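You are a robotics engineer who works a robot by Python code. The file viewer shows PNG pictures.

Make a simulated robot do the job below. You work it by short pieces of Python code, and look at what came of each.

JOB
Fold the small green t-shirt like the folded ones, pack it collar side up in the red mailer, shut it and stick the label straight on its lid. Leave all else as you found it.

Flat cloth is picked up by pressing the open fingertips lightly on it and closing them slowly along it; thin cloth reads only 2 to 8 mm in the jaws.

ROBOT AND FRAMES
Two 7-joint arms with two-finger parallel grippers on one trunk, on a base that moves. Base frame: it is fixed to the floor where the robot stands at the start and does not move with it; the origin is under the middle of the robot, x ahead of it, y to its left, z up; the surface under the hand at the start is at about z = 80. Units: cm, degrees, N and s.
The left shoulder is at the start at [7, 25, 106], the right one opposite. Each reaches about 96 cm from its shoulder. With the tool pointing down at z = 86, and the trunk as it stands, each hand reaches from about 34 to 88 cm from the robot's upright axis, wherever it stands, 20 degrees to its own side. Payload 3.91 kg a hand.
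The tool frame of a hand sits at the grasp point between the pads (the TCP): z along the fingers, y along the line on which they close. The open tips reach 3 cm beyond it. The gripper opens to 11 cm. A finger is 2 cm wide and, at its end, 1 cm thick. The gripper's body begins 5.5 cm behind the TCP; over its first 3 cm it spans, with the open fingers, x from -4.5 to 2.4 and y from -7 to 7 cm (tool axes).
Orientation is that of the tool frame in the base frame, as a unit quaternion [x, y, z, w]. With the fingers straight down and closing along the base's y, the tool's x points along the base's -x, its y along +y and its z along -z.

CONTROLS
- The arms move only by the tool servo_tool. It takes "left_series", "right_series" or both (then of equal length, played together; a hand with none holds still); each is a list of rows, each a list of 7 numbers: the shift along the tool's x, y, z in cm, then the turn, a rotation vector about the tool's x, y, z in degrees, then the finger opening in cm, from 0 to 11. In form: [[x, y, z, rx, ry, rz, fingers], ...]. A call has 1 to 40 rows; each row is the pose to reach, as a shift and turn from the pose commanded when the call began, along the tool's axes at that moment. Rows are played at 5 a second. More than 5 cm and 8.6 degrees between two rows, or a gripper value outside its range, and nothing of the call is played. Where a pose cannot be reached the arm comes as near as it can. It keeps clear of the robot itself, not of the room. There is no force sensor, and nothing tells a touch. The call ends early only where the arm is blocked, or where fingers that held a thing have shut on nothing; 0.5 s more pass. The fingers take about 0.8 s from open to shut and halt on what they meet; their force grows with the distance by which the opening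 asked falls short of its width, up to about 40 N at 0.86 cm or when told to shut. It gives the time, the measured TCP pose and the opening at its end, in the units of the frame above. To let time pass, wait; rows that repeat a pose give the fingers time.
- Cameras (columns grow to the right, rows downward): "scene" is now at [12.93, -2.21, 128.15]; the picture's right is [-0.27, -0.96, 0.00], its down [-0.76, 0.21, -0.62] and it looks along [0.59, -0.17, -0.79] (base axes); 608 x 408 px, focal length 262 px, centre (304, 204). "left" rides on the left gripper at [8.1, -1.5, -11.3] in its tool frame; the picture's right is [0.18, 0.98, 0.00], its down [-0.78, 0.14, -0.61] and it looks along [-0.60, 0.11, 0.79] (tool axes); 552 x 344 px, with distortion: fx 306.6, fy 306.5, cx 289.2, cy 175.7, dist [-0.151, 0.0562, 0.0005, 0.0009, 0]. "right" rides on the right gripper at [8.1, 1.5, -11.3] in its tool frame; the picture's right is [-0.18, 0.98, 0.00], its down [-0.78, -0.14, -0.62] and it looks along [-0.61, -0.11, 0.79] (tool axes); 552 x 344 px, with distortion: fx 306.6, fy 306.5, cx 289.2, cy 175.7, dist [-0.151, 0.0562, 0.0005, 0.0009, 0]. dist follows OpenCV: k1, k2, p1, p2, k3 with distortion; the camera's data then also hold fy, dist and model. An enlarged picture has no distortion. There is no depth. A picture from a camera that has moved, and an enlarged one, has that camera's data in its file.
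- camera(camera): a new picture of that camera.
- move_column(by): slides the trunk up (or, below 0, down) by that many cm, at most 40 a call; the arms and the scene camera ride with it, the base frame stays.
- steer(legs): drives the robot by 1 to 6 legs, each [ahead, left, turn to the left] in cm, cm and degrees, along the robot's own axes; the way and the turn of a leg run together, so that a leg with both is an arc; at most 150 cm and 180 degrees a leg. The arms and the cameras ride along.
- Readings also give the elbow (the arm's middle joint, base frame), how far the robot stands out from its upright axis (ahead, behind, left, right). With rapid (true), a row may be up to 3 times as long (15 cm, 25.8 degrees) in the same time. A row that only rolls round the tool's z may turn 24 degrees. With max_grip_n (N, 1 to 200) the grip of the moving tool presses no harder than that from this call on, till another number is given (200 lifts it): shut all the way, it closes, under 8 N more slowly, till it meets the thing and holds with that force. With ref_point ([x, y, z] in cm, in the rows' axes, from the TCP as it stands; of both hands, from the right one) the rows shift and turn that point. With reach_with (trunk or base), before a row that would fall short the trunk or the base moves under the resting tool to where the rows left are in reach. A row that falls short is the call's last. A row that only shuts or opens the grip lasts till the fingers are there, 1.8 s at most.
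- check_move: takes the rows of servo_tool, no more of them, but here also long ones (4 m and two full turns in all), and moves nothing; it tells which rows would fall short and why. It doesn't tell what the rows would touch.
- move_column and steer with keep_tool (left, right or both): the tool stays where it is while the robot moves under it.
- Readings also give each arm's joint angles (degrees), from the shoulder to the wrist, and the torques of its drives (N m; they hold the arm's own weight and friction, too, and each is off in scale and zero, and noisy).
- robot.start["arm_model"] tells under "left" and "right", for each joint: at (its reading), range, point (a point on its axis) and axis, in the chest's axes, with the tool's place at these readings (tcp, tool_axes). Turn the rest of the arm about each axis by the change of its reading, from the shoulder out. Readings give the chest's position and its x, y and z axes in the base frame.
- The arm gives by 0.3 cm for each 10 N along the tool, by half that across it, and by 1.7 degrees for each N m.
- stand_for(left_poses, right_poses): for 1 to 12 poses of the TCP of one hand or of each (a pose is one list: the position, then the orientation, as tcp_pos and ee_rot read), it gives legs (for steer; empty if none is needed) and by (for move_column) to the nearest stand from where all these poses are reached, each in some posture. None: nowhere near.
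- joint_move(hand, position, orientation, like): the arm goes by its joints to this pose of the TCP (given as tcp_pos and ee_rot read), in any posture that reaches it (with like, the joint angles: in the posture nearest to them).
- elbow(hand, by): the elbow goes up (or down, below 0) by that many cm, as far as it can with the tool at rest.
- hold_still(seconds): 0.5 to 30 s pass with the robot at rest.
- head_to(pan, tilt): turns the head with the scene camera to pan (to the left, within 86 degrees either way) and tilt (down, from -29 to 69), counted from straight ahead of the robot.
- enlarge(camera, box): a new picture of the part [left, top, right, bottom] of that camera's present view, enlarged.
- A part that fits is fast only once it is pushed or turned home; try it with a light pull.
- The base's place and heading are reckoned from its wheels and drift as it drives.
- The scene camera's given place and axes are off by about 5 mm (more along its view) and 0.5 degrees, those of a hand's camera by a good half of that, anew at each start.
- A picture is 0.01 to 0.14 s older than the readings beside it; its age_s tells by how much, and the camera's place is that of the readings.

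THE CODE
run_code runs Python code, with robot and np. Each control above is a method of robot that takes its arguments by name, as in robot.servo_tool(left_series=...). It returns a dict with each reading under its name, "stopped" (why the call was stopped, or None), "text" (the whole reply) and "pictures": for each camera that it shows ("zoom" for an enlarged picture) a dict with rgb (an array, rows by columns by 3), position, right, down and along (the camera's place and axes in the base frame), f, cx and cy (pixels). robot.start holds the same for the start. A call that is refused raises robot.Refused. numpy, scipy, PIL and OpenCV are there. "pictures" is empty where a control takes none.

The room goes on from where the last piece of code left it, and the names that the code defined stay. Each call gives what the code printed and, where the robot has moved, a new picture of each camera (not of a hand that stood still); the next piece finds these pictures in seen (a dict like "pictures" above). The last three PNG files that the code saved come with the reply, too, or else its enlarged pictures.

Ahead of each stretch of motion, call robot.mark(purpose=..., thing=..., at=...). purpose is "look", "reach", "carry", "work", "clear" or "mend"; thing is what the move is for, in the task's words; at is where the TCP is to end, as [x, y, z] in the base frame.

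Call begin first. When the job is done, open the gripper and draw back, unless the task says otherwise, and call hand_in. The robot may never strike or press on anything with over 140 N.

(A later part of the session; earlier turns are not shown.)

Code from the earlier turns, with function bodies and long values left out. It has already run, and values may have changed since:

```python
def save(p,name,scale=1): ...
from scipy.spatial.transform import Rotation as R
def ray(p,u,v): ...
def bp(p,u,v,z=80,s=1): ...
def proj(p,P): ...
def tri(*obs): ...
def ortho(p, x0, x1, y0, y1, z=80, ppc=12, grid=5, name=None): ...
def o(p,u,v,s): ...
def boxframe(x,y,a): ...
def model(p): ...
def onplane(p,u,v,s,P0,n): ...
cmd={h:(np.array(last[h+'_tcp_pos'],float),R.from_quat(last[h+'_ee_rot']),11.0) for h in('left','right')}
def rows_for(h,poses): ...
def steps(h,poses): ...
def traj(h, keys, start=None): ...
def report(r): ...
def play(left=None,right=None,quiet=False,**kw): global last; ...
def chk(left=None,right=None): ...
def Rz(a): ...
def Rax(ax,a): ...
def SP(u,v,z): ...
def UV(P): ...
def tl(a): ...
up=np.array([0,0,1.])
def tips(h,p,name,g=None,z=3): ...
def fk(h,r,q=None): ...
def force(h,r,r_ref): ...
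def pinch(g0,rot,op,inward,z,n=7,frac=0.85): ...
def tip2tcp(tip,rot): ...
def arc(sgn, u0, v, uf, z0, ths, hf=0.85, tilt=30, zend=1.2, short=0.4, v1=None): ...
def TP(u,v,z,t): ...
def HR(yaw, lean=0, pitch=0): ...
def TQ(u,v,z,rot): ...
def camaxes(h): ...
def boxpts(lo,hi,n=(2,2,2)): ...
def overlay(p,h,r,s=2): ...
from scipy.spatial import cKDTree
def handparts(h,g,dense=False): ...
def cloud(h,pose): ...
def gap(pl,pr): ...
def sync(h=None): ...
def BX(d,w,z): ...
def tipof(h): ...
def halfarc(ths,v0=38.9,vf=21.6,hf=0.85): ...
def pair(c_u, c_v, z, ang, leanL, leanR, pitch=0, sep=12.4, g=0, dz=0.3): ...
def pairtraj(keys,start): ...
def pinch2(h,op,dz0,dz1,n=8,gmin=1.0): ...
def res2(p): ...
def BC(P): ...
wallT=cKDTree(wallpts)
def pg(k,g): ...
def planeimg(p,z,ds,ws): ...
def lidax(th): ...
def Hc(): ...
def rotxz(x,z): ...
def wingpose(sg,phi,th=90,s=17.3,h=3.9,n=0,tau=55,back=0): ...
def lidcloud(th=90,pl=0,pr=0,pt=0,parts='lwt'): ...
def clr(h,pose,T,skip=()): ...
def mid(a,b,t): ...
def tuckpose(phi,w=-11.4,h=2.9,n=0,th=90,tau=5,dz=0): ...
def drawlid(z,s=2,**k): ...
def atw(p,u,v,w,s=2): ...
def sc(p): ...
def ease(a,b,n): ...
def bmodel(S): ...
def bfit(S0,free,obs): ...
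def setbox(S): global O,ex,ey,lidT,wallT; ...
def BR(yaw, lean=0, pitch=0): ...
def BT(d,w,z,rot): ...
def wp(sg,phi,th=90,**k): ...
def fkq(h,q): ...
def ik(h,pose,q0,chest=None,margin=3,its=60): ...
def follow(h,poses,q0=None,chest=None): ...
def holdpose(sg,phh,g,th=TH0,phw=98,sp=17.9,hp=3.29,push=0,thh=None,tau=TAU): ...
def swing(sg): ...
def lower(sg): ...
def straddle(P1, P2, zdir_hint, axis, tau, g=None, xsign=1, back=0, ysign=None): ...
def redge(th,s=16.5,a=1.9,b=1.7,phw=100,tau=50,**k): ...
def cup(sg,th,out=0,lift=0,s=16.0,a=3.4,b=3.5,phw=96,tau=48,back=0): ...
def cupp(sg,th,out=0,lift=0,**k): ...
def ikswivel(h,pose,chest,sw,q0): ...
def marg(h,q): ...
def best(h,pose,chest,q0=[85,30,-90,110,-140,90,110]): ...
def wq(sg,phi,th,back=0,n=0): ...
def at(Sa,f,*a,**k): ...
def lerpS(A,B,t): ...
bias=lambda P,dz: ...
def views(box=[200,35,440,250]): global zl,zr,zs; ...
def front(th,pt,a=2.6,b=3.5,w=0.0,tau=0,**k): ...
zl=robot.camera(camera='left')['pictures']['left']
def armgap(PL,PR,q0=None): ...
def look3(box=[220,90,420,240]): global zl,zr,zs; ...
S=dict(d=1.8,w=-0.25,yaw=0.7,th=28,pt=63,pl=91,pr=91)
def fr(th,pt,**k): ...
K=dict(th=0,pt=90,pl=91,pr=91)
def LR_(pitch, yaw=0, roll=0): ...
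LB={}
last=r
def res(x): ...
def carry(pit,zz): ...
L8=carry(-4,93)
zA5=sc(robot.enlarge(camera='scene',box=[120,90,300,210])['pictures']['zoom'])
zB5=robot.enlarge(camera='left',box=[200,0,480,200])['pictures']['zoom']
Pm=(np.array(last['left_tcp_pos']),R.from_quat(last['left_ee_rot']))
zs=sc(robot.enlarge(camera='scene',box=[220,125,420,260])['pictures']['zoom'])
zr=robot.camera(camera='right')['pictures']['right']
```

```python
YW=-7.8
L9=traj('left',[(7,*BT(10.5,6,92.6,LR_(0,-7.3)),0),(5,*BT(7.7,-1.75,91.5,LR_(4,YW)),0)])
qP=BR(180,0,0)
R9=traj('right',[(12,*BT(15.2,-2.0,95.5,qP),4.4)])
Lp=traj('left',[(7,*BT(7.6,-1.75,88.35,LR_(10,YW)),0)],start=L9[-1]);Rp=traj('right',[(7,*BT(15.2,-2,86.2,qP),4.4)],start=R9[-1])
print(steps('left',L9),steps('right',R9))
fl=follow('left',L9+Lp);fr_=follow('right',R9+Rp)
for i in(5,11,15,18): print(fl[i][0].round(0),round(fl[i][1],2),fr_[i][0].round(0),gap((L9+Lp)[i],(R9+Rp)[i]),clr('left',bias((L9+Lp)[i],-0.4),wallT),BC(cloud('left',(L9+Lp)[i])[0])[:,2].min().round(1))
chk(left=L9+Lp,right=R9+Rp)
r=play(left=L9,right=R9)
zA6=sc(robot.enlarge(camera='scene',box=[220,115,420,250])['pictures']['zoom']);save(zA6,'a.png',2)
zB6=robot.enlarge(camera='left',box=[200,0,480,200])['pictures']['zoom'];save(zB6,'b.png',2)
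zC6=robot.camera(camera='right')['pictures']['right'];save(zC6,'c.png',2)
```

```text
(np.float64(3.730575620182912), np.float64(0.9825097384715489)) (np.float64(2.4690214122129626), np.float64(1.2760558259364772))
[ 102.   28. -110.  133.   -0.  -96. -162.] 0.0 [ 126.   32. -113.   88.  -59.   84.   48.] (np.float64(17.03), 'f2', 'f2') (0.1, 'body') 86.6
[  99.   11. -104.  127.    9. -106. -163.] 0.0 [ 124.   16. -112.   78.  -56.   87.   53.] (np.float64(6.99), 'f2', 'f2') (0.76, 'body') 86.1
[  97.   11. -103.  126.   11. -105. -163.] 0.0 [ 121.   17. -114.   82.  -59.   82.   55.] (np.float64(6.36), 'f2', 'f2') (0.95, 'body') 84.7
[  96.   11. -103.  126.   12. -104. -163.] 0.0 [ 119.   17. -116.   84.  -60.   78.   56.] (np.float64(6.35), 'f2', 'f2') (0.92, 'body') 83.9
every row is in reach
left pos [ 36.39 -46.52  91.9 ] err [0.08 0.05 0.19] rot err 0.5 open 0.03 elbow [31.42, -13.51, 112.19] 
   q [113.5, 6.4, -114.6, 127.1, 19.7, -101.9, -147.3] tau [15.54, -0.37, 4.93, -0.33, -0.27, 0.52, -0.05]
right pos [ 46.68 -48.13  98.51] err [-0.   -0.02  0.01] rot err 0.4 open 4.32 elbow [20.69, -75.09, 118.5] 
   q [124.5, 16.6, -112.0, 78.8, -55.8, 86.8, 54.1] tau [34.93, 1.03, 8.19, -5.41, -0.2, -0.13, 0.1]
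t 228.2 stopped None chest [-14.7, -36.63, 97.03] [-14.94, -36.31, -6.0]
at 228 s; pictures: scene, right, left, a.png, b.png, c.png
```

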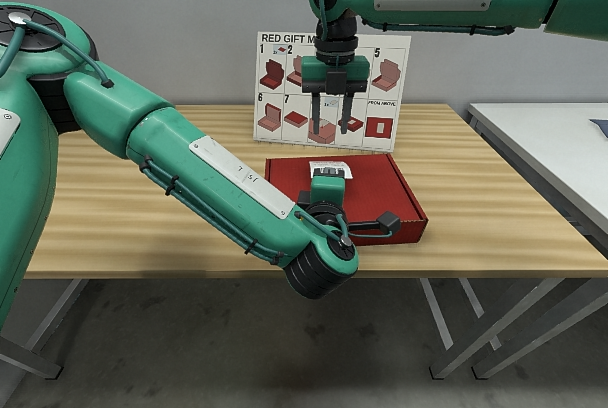

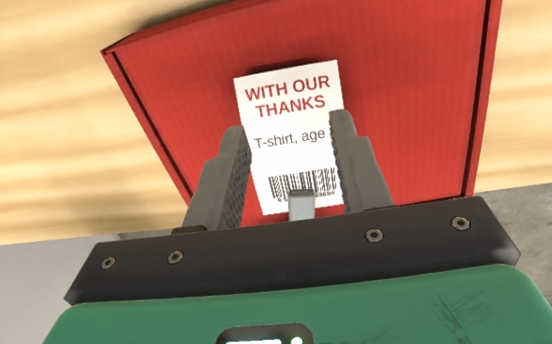

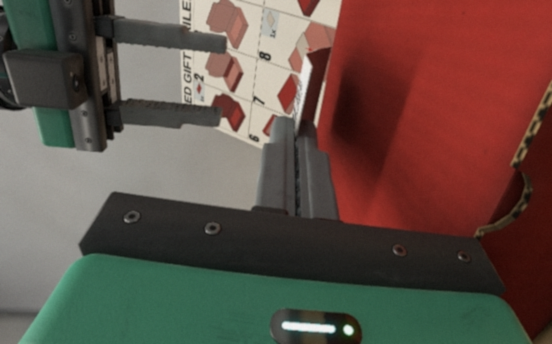

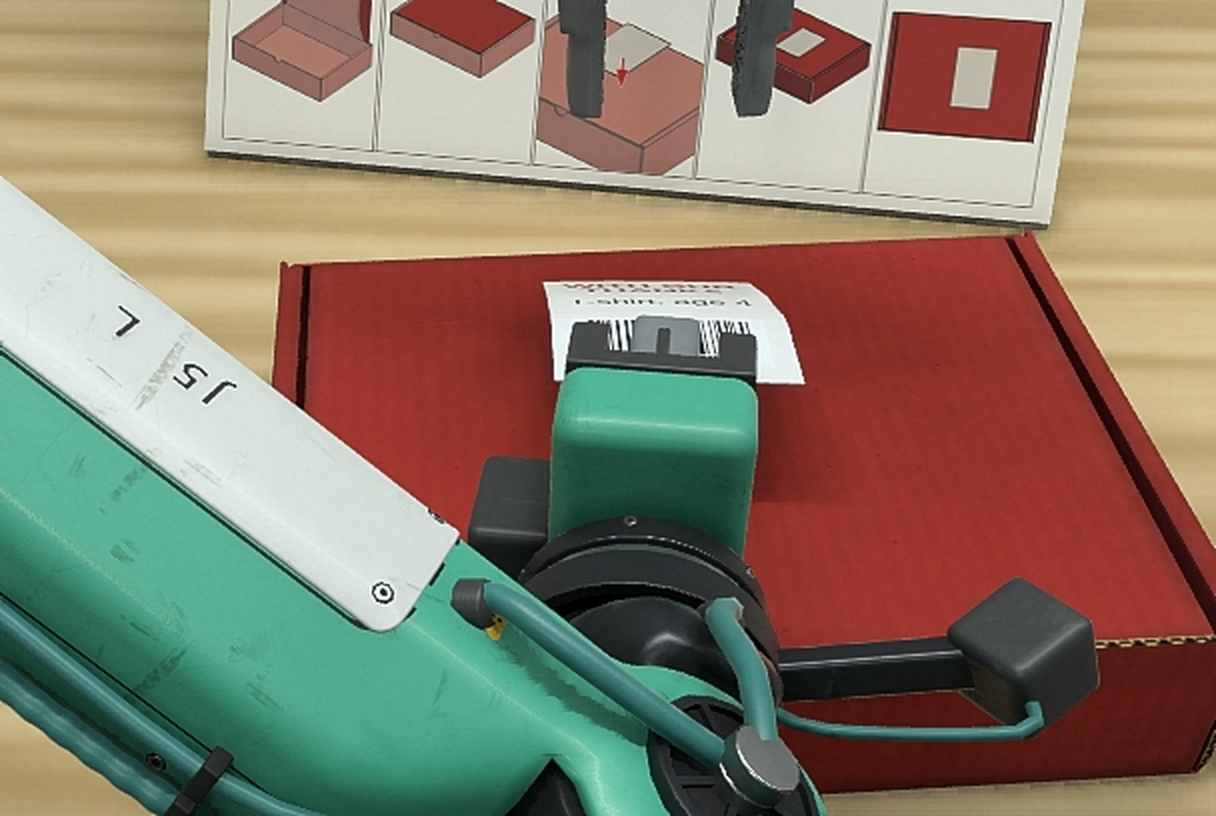

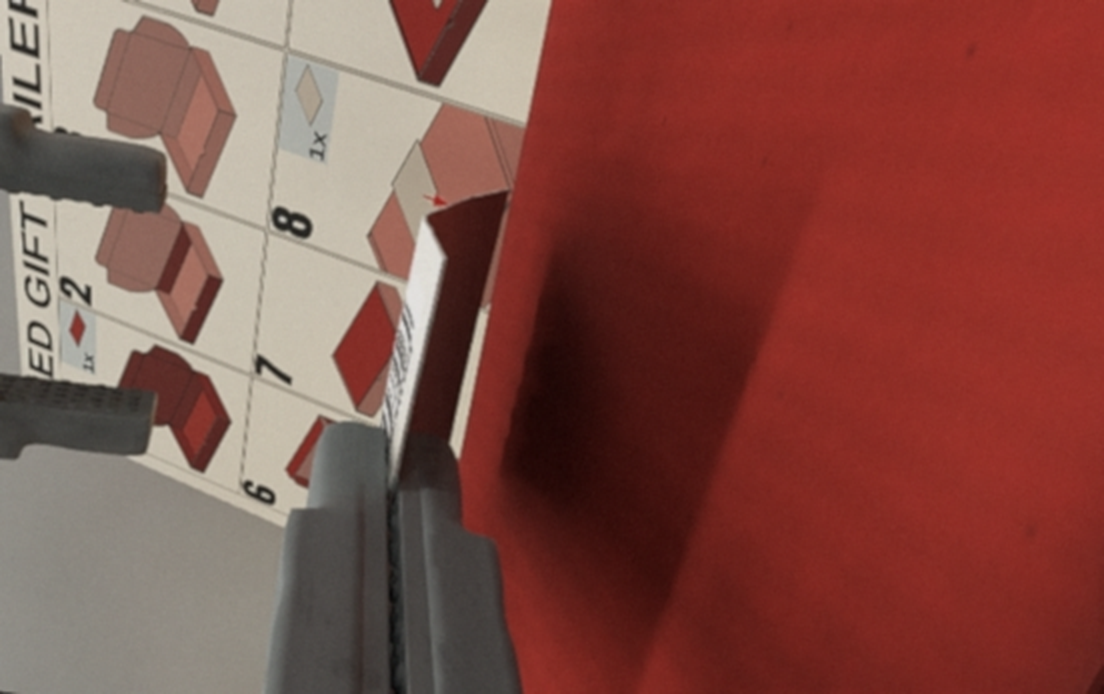

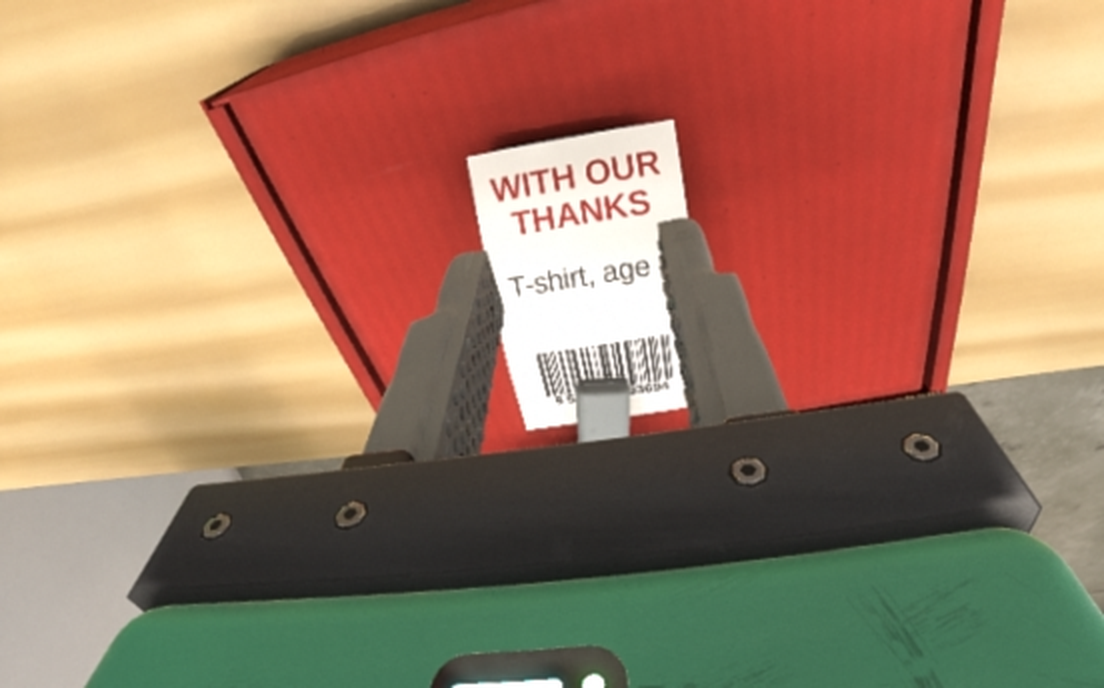

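```python
zs=sc(robot.enlarge(camera='scene',box=[245,125,445,260])['pictures']['zoom']);save(zs,'a.png',2)
zL=robot.camera(camera='left')['pictures']['left'];save(zL,'b.png',2)
zC7=robot.enlarge(camera='right',box=[80,0,530,280])['pictures']['zoom'];save(zC7,'c.png',2)
```

```text
at 228 s; pictures: a.png, b.png, c.png
```

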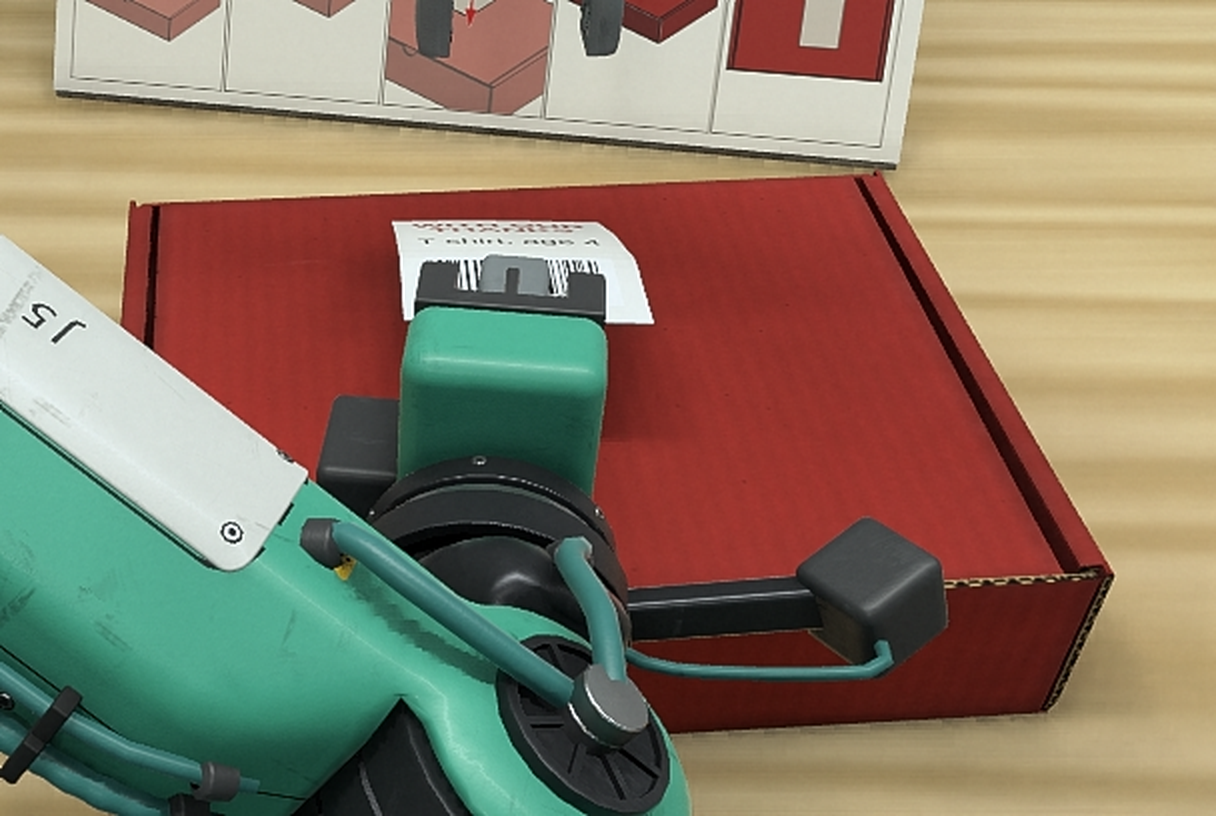

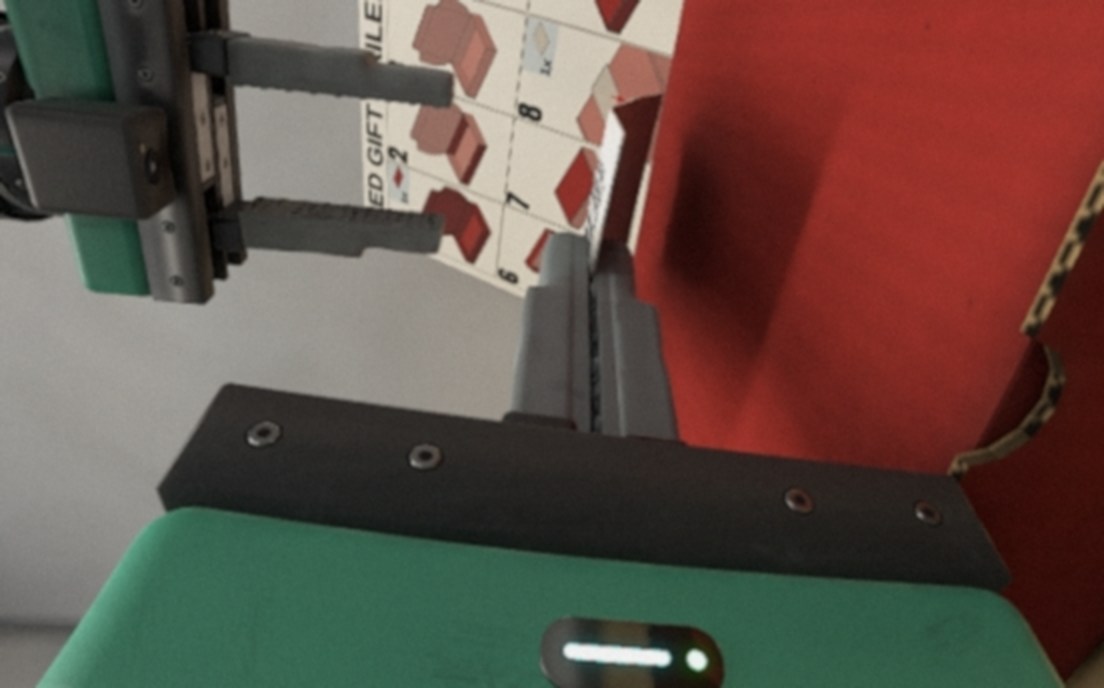

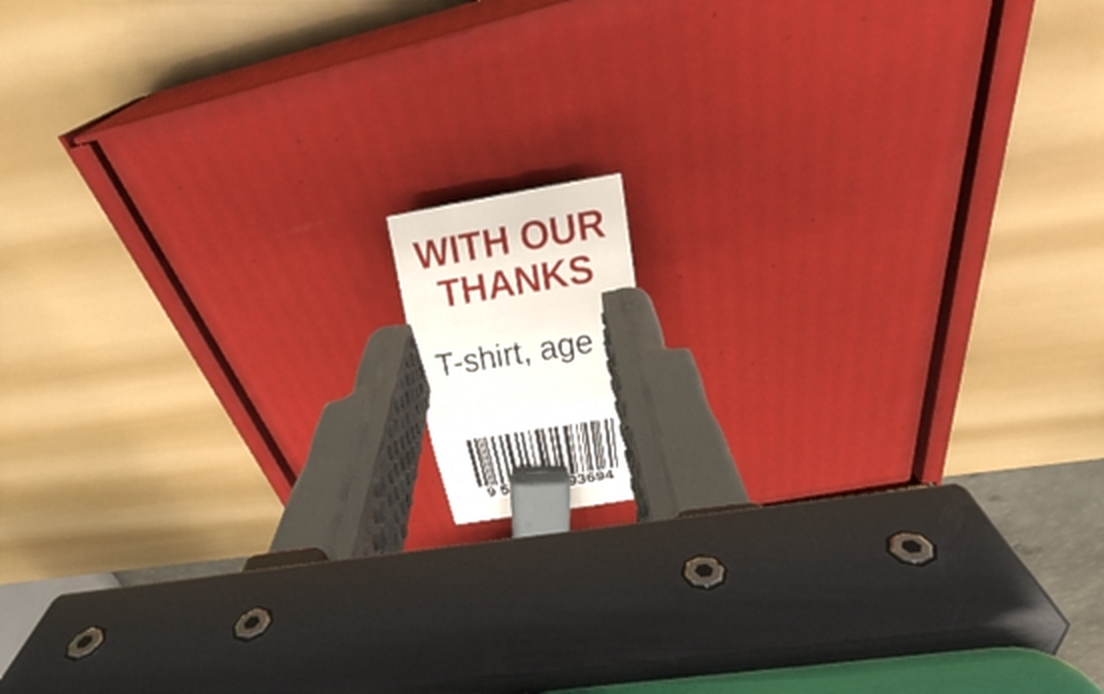

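```python
Sold=dict(S)
ob_s=[('BLt',zs,131,203,2),('BRt',zs,880,172,2),('FRt',zs,1112,573,2),('FRb',zs,1048,711,2)]
ob_r=[('BLt',zC7,60,137,2),('FRt',zC7,943,484,2)]
S1=bfit(S,['d','w','yaw'],ob_s);S2=bfit(S,['d','w','yaw'],ob_r)
# straight edges for the heading
for nm,cam,a,b in(('scene back',zs,(160,205),(855,177)),('scene right',zs,(880,172),(1112,573)),('scene front',zs,(945,582),(1105,572)),('rc left',zC7,(60,137),(280,505)),('rc right',zC7,(1033,0),(943,484)),('rc back',zC7,(95,140),(560,3))):
    A_,B_=BC(bp(cam,*a,86.24,2)),BC(bp(cam,*b,86.24,2));print(nm,A_.round(2),B_.round(2),round((np.degrees(np.arctan2(*(B_-A_)[1::-1]))+45)%90-45,2))
for k,obs in dict(BL=[o(zs,392,221,2),o(zC7,387,216,2)],BR=[o(zs,598,222,2),o(zC7,622,173,2),o(zB6,509,190,2)],FL=[o(zs,404,320,2),o(zC7,455,524,2)],FR=[o(zs,654,324,2),o(zB6,444,260,2)]).items():
    X,e=tri(*obs);LB[k]=X;print(k,BC(X).round(2),e)
print('tip',BC(np.array(last['left_tcp_pos'])+R.from_quat(last['left_ee_rot']).apply([0,0,3])))
```

```text
{'d': 0.43, 'w': -4.45, 'yaw': 3.55, 'th': 28.0, 'pt': 63.0, 'pl': 91.0, 'pr': 91.0} 
 [ 0.16  0.09 -0.09  0.27 -0.1   0.01  0.03 -0.17]
{'d': 0.13, 'w': -4.43, 'yaw': 3.58, 'th': 28.0, 'pt': 63.0, 'pl': 91.0, 'pr': 91.0} 
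 [ 0.09  0.   -0.1  -0.11]
scene back [20.41 11.03 86.24] [ 22.01 -17.23  86.24] 3.25
scene right [ 22.38 -18.36  86.24] [ -0.65 -19.37  86.24] 2.51
scene front [ -0.94 -14.19  86.24] [ -0.61 -19.17  86.24] 3.82
rc left [20.11 12.13 86.24] [ 3.13 11.46 86.24] 2.24
rc right [ 18.4  -18.13  86.24] [ -1.11 -19.35  86.24] 3.57
rc back [19.82 11.05 86.24] [20.83 -4.51 86.24] 3.73
BL [16.24  1.9  88.07] [0.02, 0.02]
BR [16.18 -5.65 88.15] [0.16, 0.09, 0.19]
FL [ 5.47  1.96 91.48] [0.01, 0.01]
FR [ 4.8  -5.64 91.75] [0.03, 0.03]
tip [ 7.77 -1.7  91.67]
at 228 s; pictures: none, as the robot has not moved
```

```python
S=dict(S,d=0.3,w=-4.44,yaw=3.45,th=0,pt=90);setbox(S)
Pm=(np.array(last['left_tcp_pos']),R.from_quat(last['left_ee_rot']),0)
cc,nn=cloud('left',Pm);cc=BC(cc);m=(np.array(nn)=='body');b=cc[m];print('body low corner now',b[(b[:,2]<b[:,2].min()+0.5)].max(0),b[:,2].min())
lidT=cKDTree(np.array([BX(d,w,86.3) for d in np.linspace(0,22.6,70) for w in np.linspace(-15.1,15.1,90)]))
YW=-7.6;p,q,g=cmd['left']
LA=traj('left',[(3,p+up*1.5,q,0),(6,*BT(7.3,-1.9,92.3,LR_(7,YW)),0)])
LD=traj('left',[(7,*BT(7.4,-1.9,88.35,LR_(10,YW)),0)],start=LA[-1])
qP=BR(180,0,0);RA=traj('right',[(9,*BT(15.0,-2.0,94.5,qP),4.4)]);RD=traj('right',[(7,*BT(15.0,-2,88.5,qP),4.4)],start=RA[-1])
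fl=follow('left',LA+LD)
for P,Q,f in zip(LA+LD,RA+RD,fl): print(BC(P[0]+3*P[1].apply([0,0,1])).round(1),f[0].round(0),round(f[1],2),clr('left',bias(P,-0.45),wallT),clr('left',bias(P,-0.45),lidT),gap(P,Q)[0])
chk(left=LA+LD,right=RA+RD)
```

```text
body low corner now [ 1.1   6.87 86.69] 86.33906582994906
[ 9.4  2.  92. ] [ 114.    6. -115.  127.   20. -102. -147.] 0.0 (0.05, 'body') (0.15, 'body') 6.62
[ 9.4  2.  92.7] [ 114.    7. -114.  127.   20. -101. -148.] 0.0 (0.59, 'body') (0.53, 'body') 6.17
[ 9.4  2.  93. ] [ 114.    7. -114.  127.   21. -101. -148.] 0.0 (0.92, 'body') (0.86, 'body') 5.84
[ 9.2  1.7 93. ] [ 114.    6. -113.  126.   21. -102. -148.] 0.0 (0.9, 'body') (0.85, 'body') 5.71
[ 8.9  1.1 92.8] [ 114.    5. -113.  126.   22. -102. -148.] 0.0 (0.86, 'body') (0.8, 'body') 5.75
[ 8.4  0.2 92.7] [ 114.    3. -111.  125.   24. -104. -148.] 0.0 (0.83, 'body') (0.76, 'body') 5.93
[ 7.9 -0.7 92.5] [ 113.    2. -110.  124.   26. -105. -149.] 0.0 (1.05, 'body') (1.0, 'body') 6.2
[ 7.5 -1.5 92.4] [ 113.    0. -110.  123.   27. -106. -149.] 0.0 (1.41, 'body') (1.37, 'body') 6.47
[ 7.3 -1.9 92.3] [ 112.   -1. -109.  122.   28. -106. -149.] 0.0 (1.63, 'body') (1.61, 'body') 6.63
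[ 7.3 -1.9 91.9] [ 112.   -1. -109.  122.   27. -106. -149.] 0.0 (1.53, 'body') (1.52, 'body') 6.58
[ 7.3 -1.9 91.3] [ 112.   -1. -110.  122.   27. -106. -148.] 0.0 (1.49, 'body') (1.48, 'body') 6.52
[ 7.3 -1.9 90.6] [ 111.   -1. -110.  122.   27. -106. -148.] 0.0 (1.42, 'body') (1.41, 'body') 6.47
[ 7.4 -1.9 89.9] [ 110.   -1. -111.  122.   27. -106. -148.] 0.0 (1.34, 'body') (1.32, 'body') 6.44
[ 7.4 -1.9 89.2] [ 110.   -1. -111.  121.   27. -105. -147.] 0.0 (1.25, 'body') (1.23, 'body') 6.41
[ 7.4 -1.9 88.7] [ 109.   -1. -111.  121.   27. -105. -147.] 0.0 (1.19, 'body') (0.83, 'f1') 6.39
[ 7.4 -1.9 88.4] [ 109.   -1. -112.  121.   27. -105. -147.] 0.0 (1.12, 'body') (0.52, 'f1') 6.39
every row is in reach
at 228 s; pictures: scene
```

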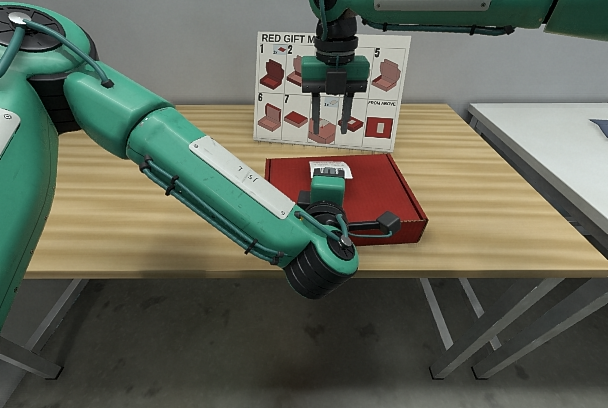

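```python
robot.mark(purpose='mend',thing='label, over the shifted mailer',at=[float(x) for x in LA[-1][0]])
r=play(left=LA,right=RA)
def look4():
    global zs,zl,zr
    zs=sc(robot.enlarge(camera='scene',box=[245,125,445,260])['pictures']['zoom']);save(drawlid(zs,**K),'a.png')
    zl=robot.camera(camera='left')['pictures']['left'];save(zl,'b.png',2)
    zr=robot.enlarge(camera='right',box=[40,0,530,305])['pictures']['zoom'];save(zr,'c.png',2)
look4()
```

```text
left pos [ 34.11 -50.58  92.69] err [ 0.01 -0.06  0.02] rot err 0.2 open 0.03 elbow [27.99, -20.5, 117.31] 
   q [121.9, -4.0, -114.7, 122.6, 34.8, -100.9, -139.4] tau [16.88, 4.72, 5.89, -2.84, -0.68, -0.67, -0.14]
right pos [ 44.76 -51.44  97.52] err [ 0.03 -0.04  0.02] rot err 0.3 open 4.32 elbow [19.21, -78.51, 118.21] 
   q [125.2, 21.8, -112.5, 85.1, -57.2, 86.1, 52.2] tau [32.82, -1.92, 8.61, -5.66, -0.2, -0.09, 0.07]
t 231.2 stopped None chest [-14.7, -36.74, 97.02] [-14.94, -36.31, -6.0]
at 231 s; pictures: scene, right, left, a.png, b.png, c.png
```

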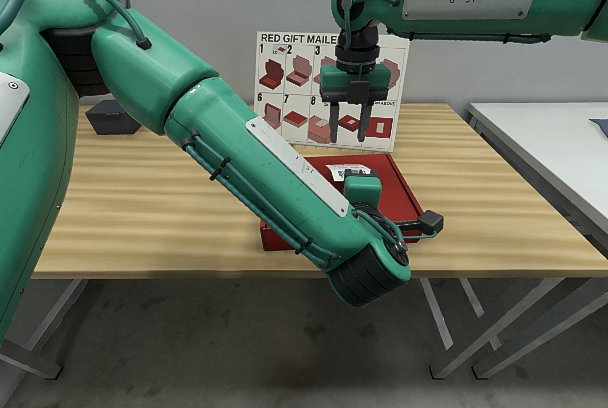

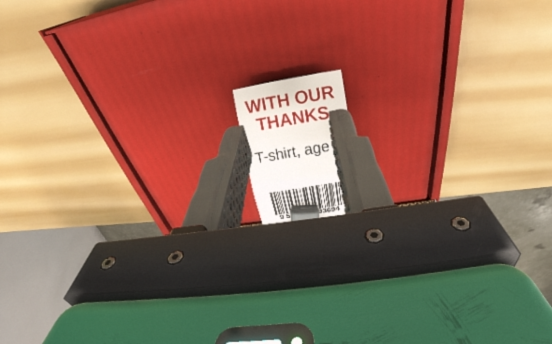

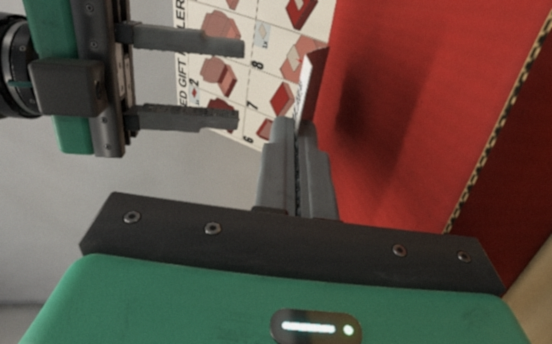

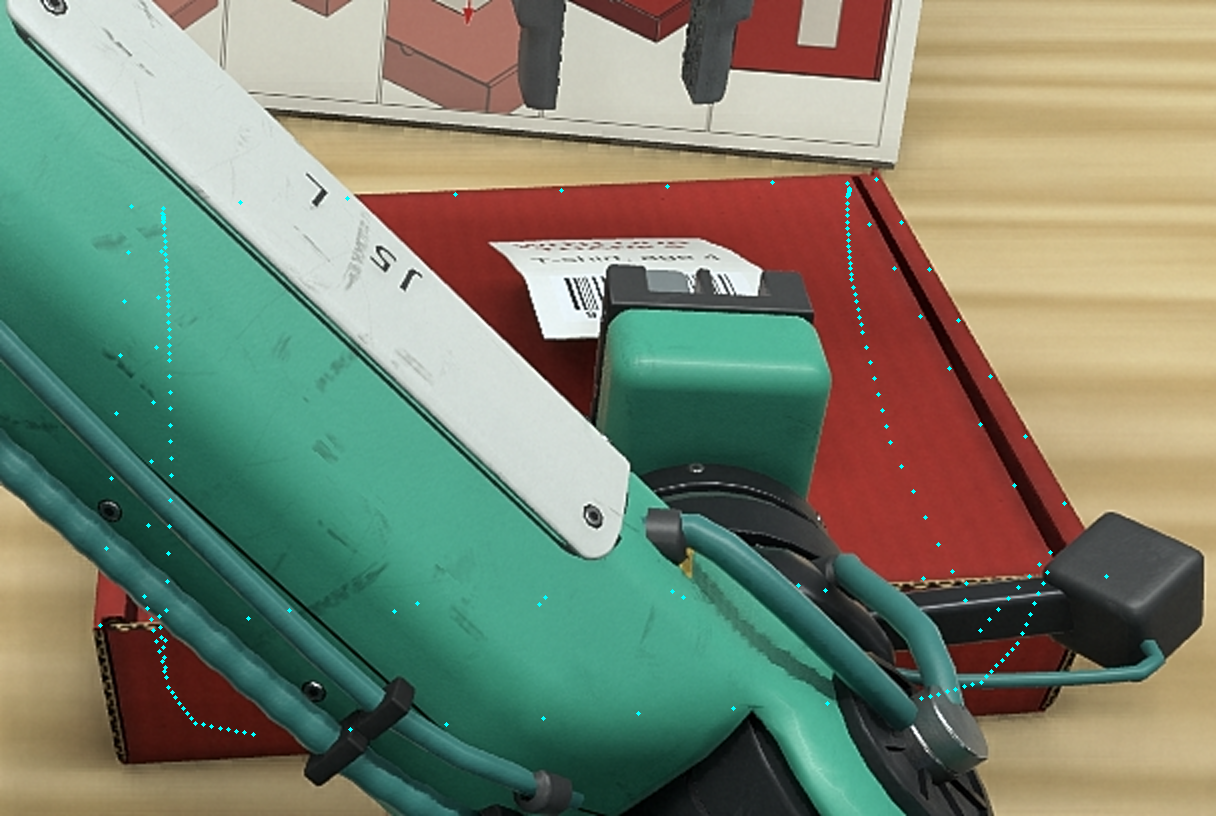

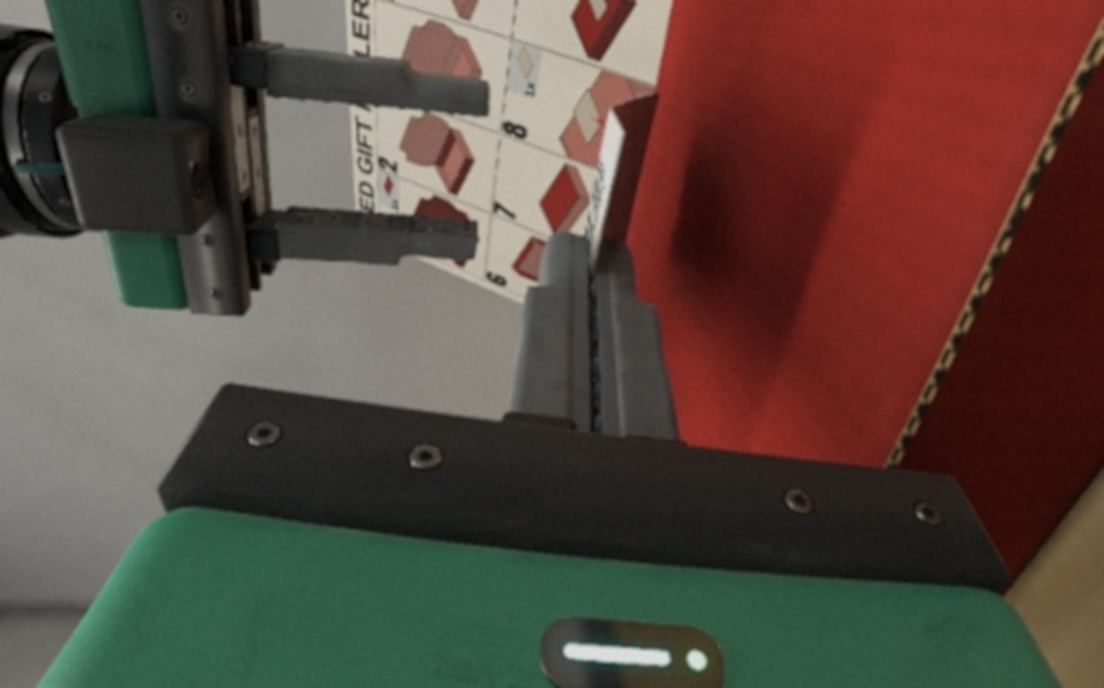

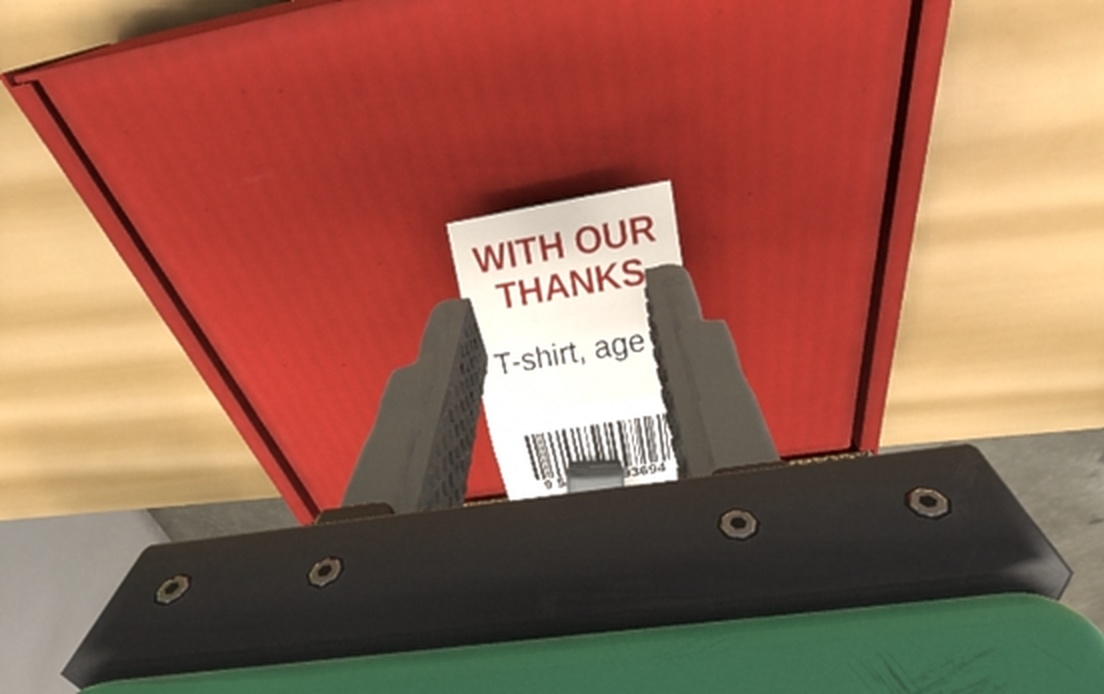

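```python
for k,obs in dict(BL=[o(zs,490,242,2),o(zr,446,223,2)],BR=[o(zs,698,238,2),o(zr,671,180,2),o(zl,657,94,2)]).items():
    X,e=tri(*obs);LB[k]=X;print(k,BC(X).round(2),e)
zf=(LB['BL'][2]+LB['BR'][2])/2
for nm,cam,a,b,z in(('rc label far',zr,(446,223),(671,180),zf),('rc box back',zr,(38,83),(345,2),86.24),('rc box left',zr,(2,75),(303,524),86.24),('rc box right',zr,(951,0),(878,452),86.24),('sc label far',zs,(490,242),(698,238),zf),('sc box back',zs,(362,197),(852,176),86.24),('lc front wall inner',zl,(1100,12),(886,466),86.24)):
    A_,B_=BC(bp(cam,*a,z,2)),BC(bp(cam,*b,z,2));print(nm,A_.round(2),B_.round(2),round((np.degrees(np.arctan2(*(B_-A_)[1::-1]))+45)%90-45,2))
print('FL scene',BC(bp(zs,546,338,92.3,2)),'FL rc side',BC(bp(zr,509,499,92.3,2)))
```

```text
BL [15.75  1.79 88.53] [0.04, 0.04]
BR [15.73 -5.74 88.55] [0.19, 0.09, 0.2]
rc label far [15.76  1.83 88.54] [15.82 -5.78 88.54] 0.45
rc box back [21.97 14.21 86.24] [22.26  3.39 86.24] 1.54
rc box left [22.4  15.2  86.24] [-0.06 15.15 86.24] 0.11
rc box right [ 18.93 -14.91  86.24] [ -0.28 -15.07  86.24] 0.48
sc label far [15.71  1.75 88.54] [15.46 -5.79 88.54] -1.91
sc box back [22.67  5.9  86.24] [ 22.91 -14.18  86.24] 0.67
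lc front wall inner [ 1.15 -9.56 86.24] [ 0.86 -0.63 86.24] 1.86
FL scene [ 5.01  1.66 92.3 ] FL rc side [ 6.07  1.71 92.3 ]
at 231 s; pictures: none, as the robot has not moved
```

```python
YW=-7.3
LD=traj('left',[(8,*BT(7.45,-1.9,88.2,LR_(10,YW)),0)])
RD=traj('right',[(8,*BT(14.7,-2.0,88.8,qP),4.4)])
print([clr('left',bias(P,-0.3),lidT) for P in LD],gap(LD[-1],RD[-1]))
robot.mark(purpose='carry',thing='label onto the lid',at=[float(x) for x in LD[-1][0]])
r=play(left=LD,right=RD);look4()
```

```text
[(1.56, 'body'), (1.5, 'body'), (1.44, 'body'), (1.36, 'body'), (1.28, 'body'), (1.19, 'body'), (0.78, 'f1'), (0.52, 'f1')] (np.float64(6.04), 'f2', 'f2')
left pos [ 34.24 -50.51  88.74] err [-0.03  0.04  0.02] rot err 0.1 open 0.03 elbow [28.99, -21.4, 114.9] 
   q [118.4, -5.2, -117.2, 121.9, 34.2, -100.6, -137.4] tau [17.54, 3.37, 5.61, -3.06, -0.74, -0.7, -0.08]
right pos [ 44.43 -51.39  91.82] err [0.   0.   0.02] rot err 0.2 open 4.32 elbow [20.1, -79.11, 116.31] 
   q [122.3, 22.6, -115.0, 89.5, -60.1, 80.4, 54.3] tau [33.88, -2.24, 9.12, -5.14, -0.09, -0.02, -0.01]
t 233.3 stopped None chest [-14.69, -36.75, 96.87] [-14.94, -36.31, -6.0]
at 233 s; pictures: scene, right, left, a.png, b.png, c.png
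```

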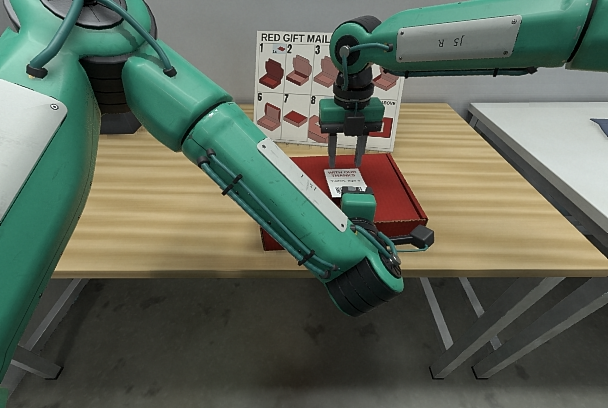

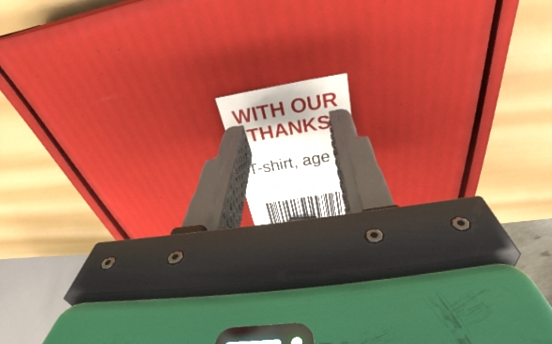

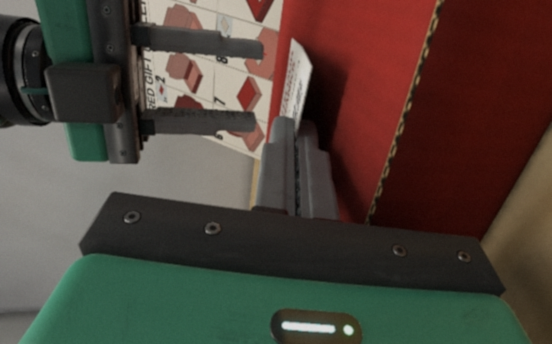

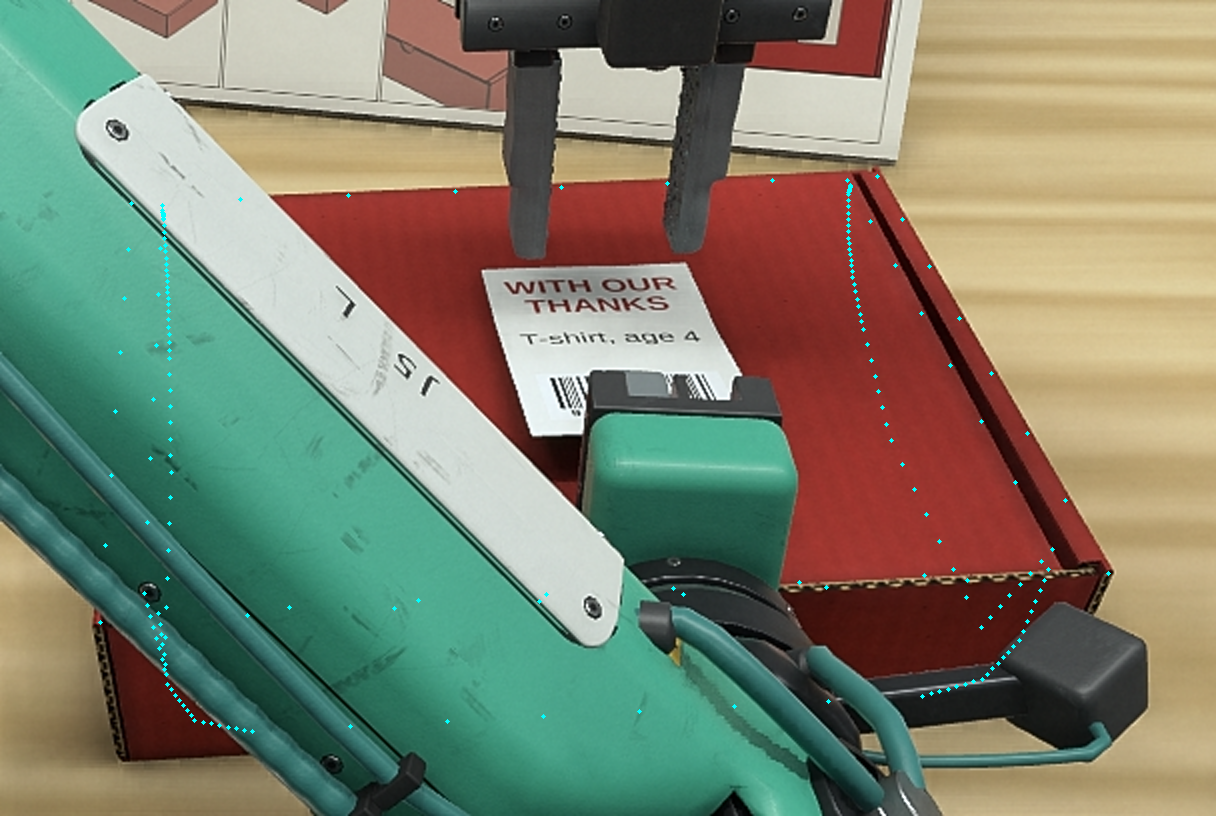

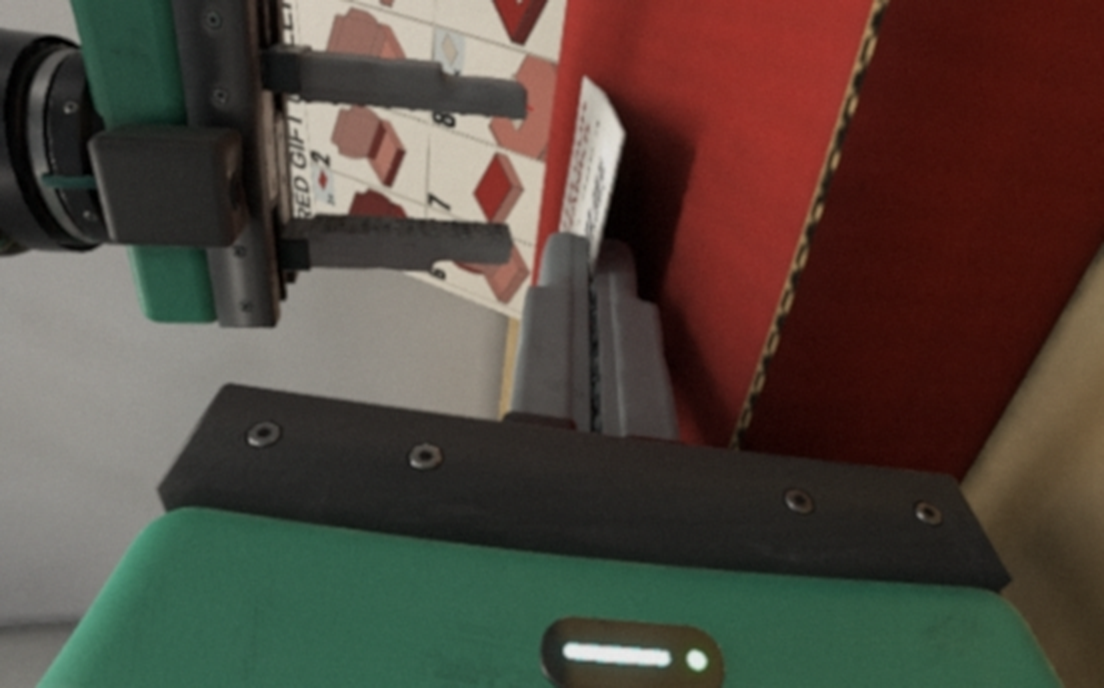

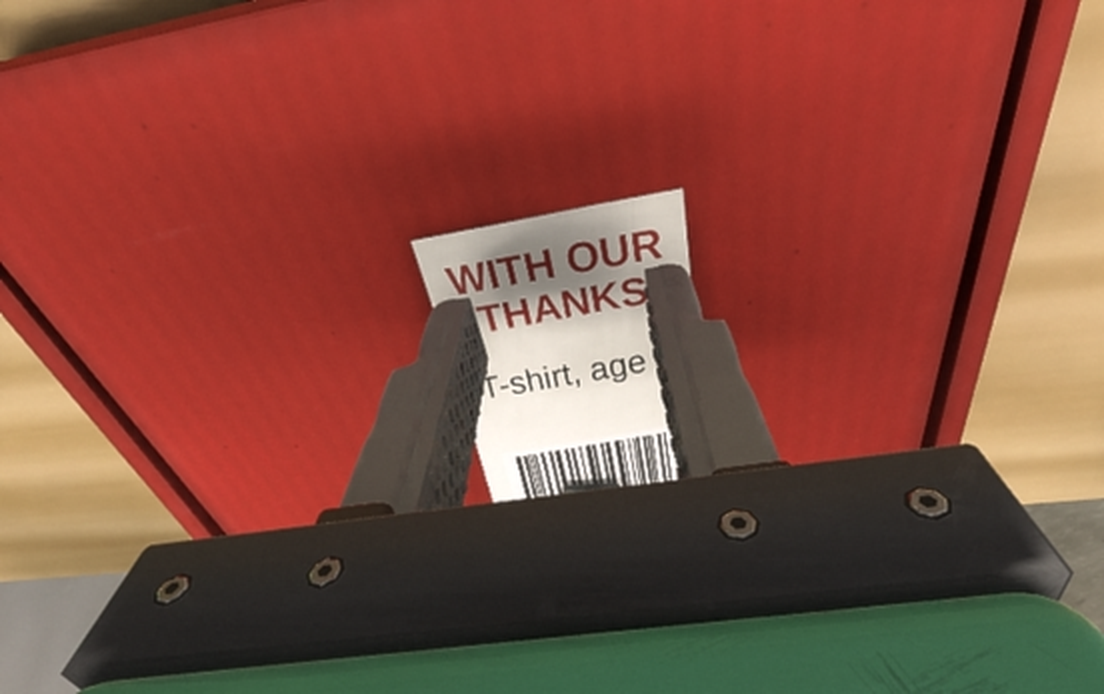

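```python
for k,obs in dict(BL=[o(zs,481,269,2),o(zr,410,241,2)],BR=[o(zs,688,263,2),o(zr,682,188,2),o(zl,584,75,2)]).items():
    X,e=tri(*obs);LB[k]=X;print(k,BC(X).round(2),e)
for nm,cam,a,b,z in(('rc label far',zr,(410,241),(682,188),86.25),('rc box back',zr,(0,70),(305,1),86.25),('rc box right',zr,(1079,0),(961,443),86.24),('sc label far',zs,(481,269),(688,263),86.25),('sc box back',zs,(275,196),(852,172),86.25),('sc box front',zs,(790,591),(1095,571),86.2)):
    A_,B_=BC(bp(cam,*a,z,2)),BC(bp(cam,*b,z,2));print(nm,A_.round(2),B_.round(2),round((np.degrees(np.arctan2(*(B_-A_)[1::-1]))+45)%90-45,2))
print('FL scene',BC(bp(zs,532,436,88.3,2)))
```

```text
BL [16.5   1.93 86.72] [0.04, 0.04]
BR [16.52 -5.7  86.74] [0.21, 0.14, 0.14]
rc label far [16.33  2.12 86.25] [16.44 -5.67 86.25] 0.8
rc box back [22.35 10.46 86.25] [22.33  2.56 86.25] -0.13
rc box right [ 19.12 -14.93  86.24] [  5.2  -15.08  86.24] 0.61
sc label far [17.15  1.79 86.25] [17.01 -6.07 86.25] -0.99
sc box back [22.76  9.38 86.25] [ 22.98 -14.17  86.25] 0.54
sc box front [-0.04 -5.36 86.2 ] [  0.16 -14.77  86.2 ] 1.23
FL scene [ 5.1   1.78 88.3 ]
at 233 s; pictures: none, as the robot has not moved
```

```python
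RP=[(*BT(14.6,-2.0,z,qP),4.4) for z in(88.0,87.2,86.6,86.25,86.05)]
robot.mark(purpose='work',thing='label, press its far end on the lid',at=[float(x) for x in RP[-1][0]])
rref=last;r=play(right=RP);print(force('right',r,rref),force('left',r,rref));look4()
```

```text
left pos [ 34.27 -50.58  88.71] err [ 0.   -0.03 -0.01] rot err 0.3 open 0.03 elbow [29.13, -21.5, 114.89] 
   q [118.2, -5.3, -117.2, 121.8, 34.1, -100.6, -137.2] tau [17.51, 3.35, 5.55, -2.45, -0.75, -0.73, -0.2]
right pos [ 44.35 -51.4   89.43] err [ 0.02 -0.01  0.38] rot err 0.4 open 4.29 elbow [20.6, -79.4, 115.2] 
   q [120.5, 23.0, -115.6, 91.1, -62.0, 77.8, 55.0] tau [26.98, -3.08, 6.7, -3.09, -0.11, -0.27, 0.01]
t 234.8 stopped None chest [-14.74, -36.75, 96.89] [-14.94, -36.32, -6.0]
[-0.64 -1.52 11.58] [ 1.4  -1.23 -0.15]
at 235 s; pictures: scene, right, a.png, b.png, c.png
```

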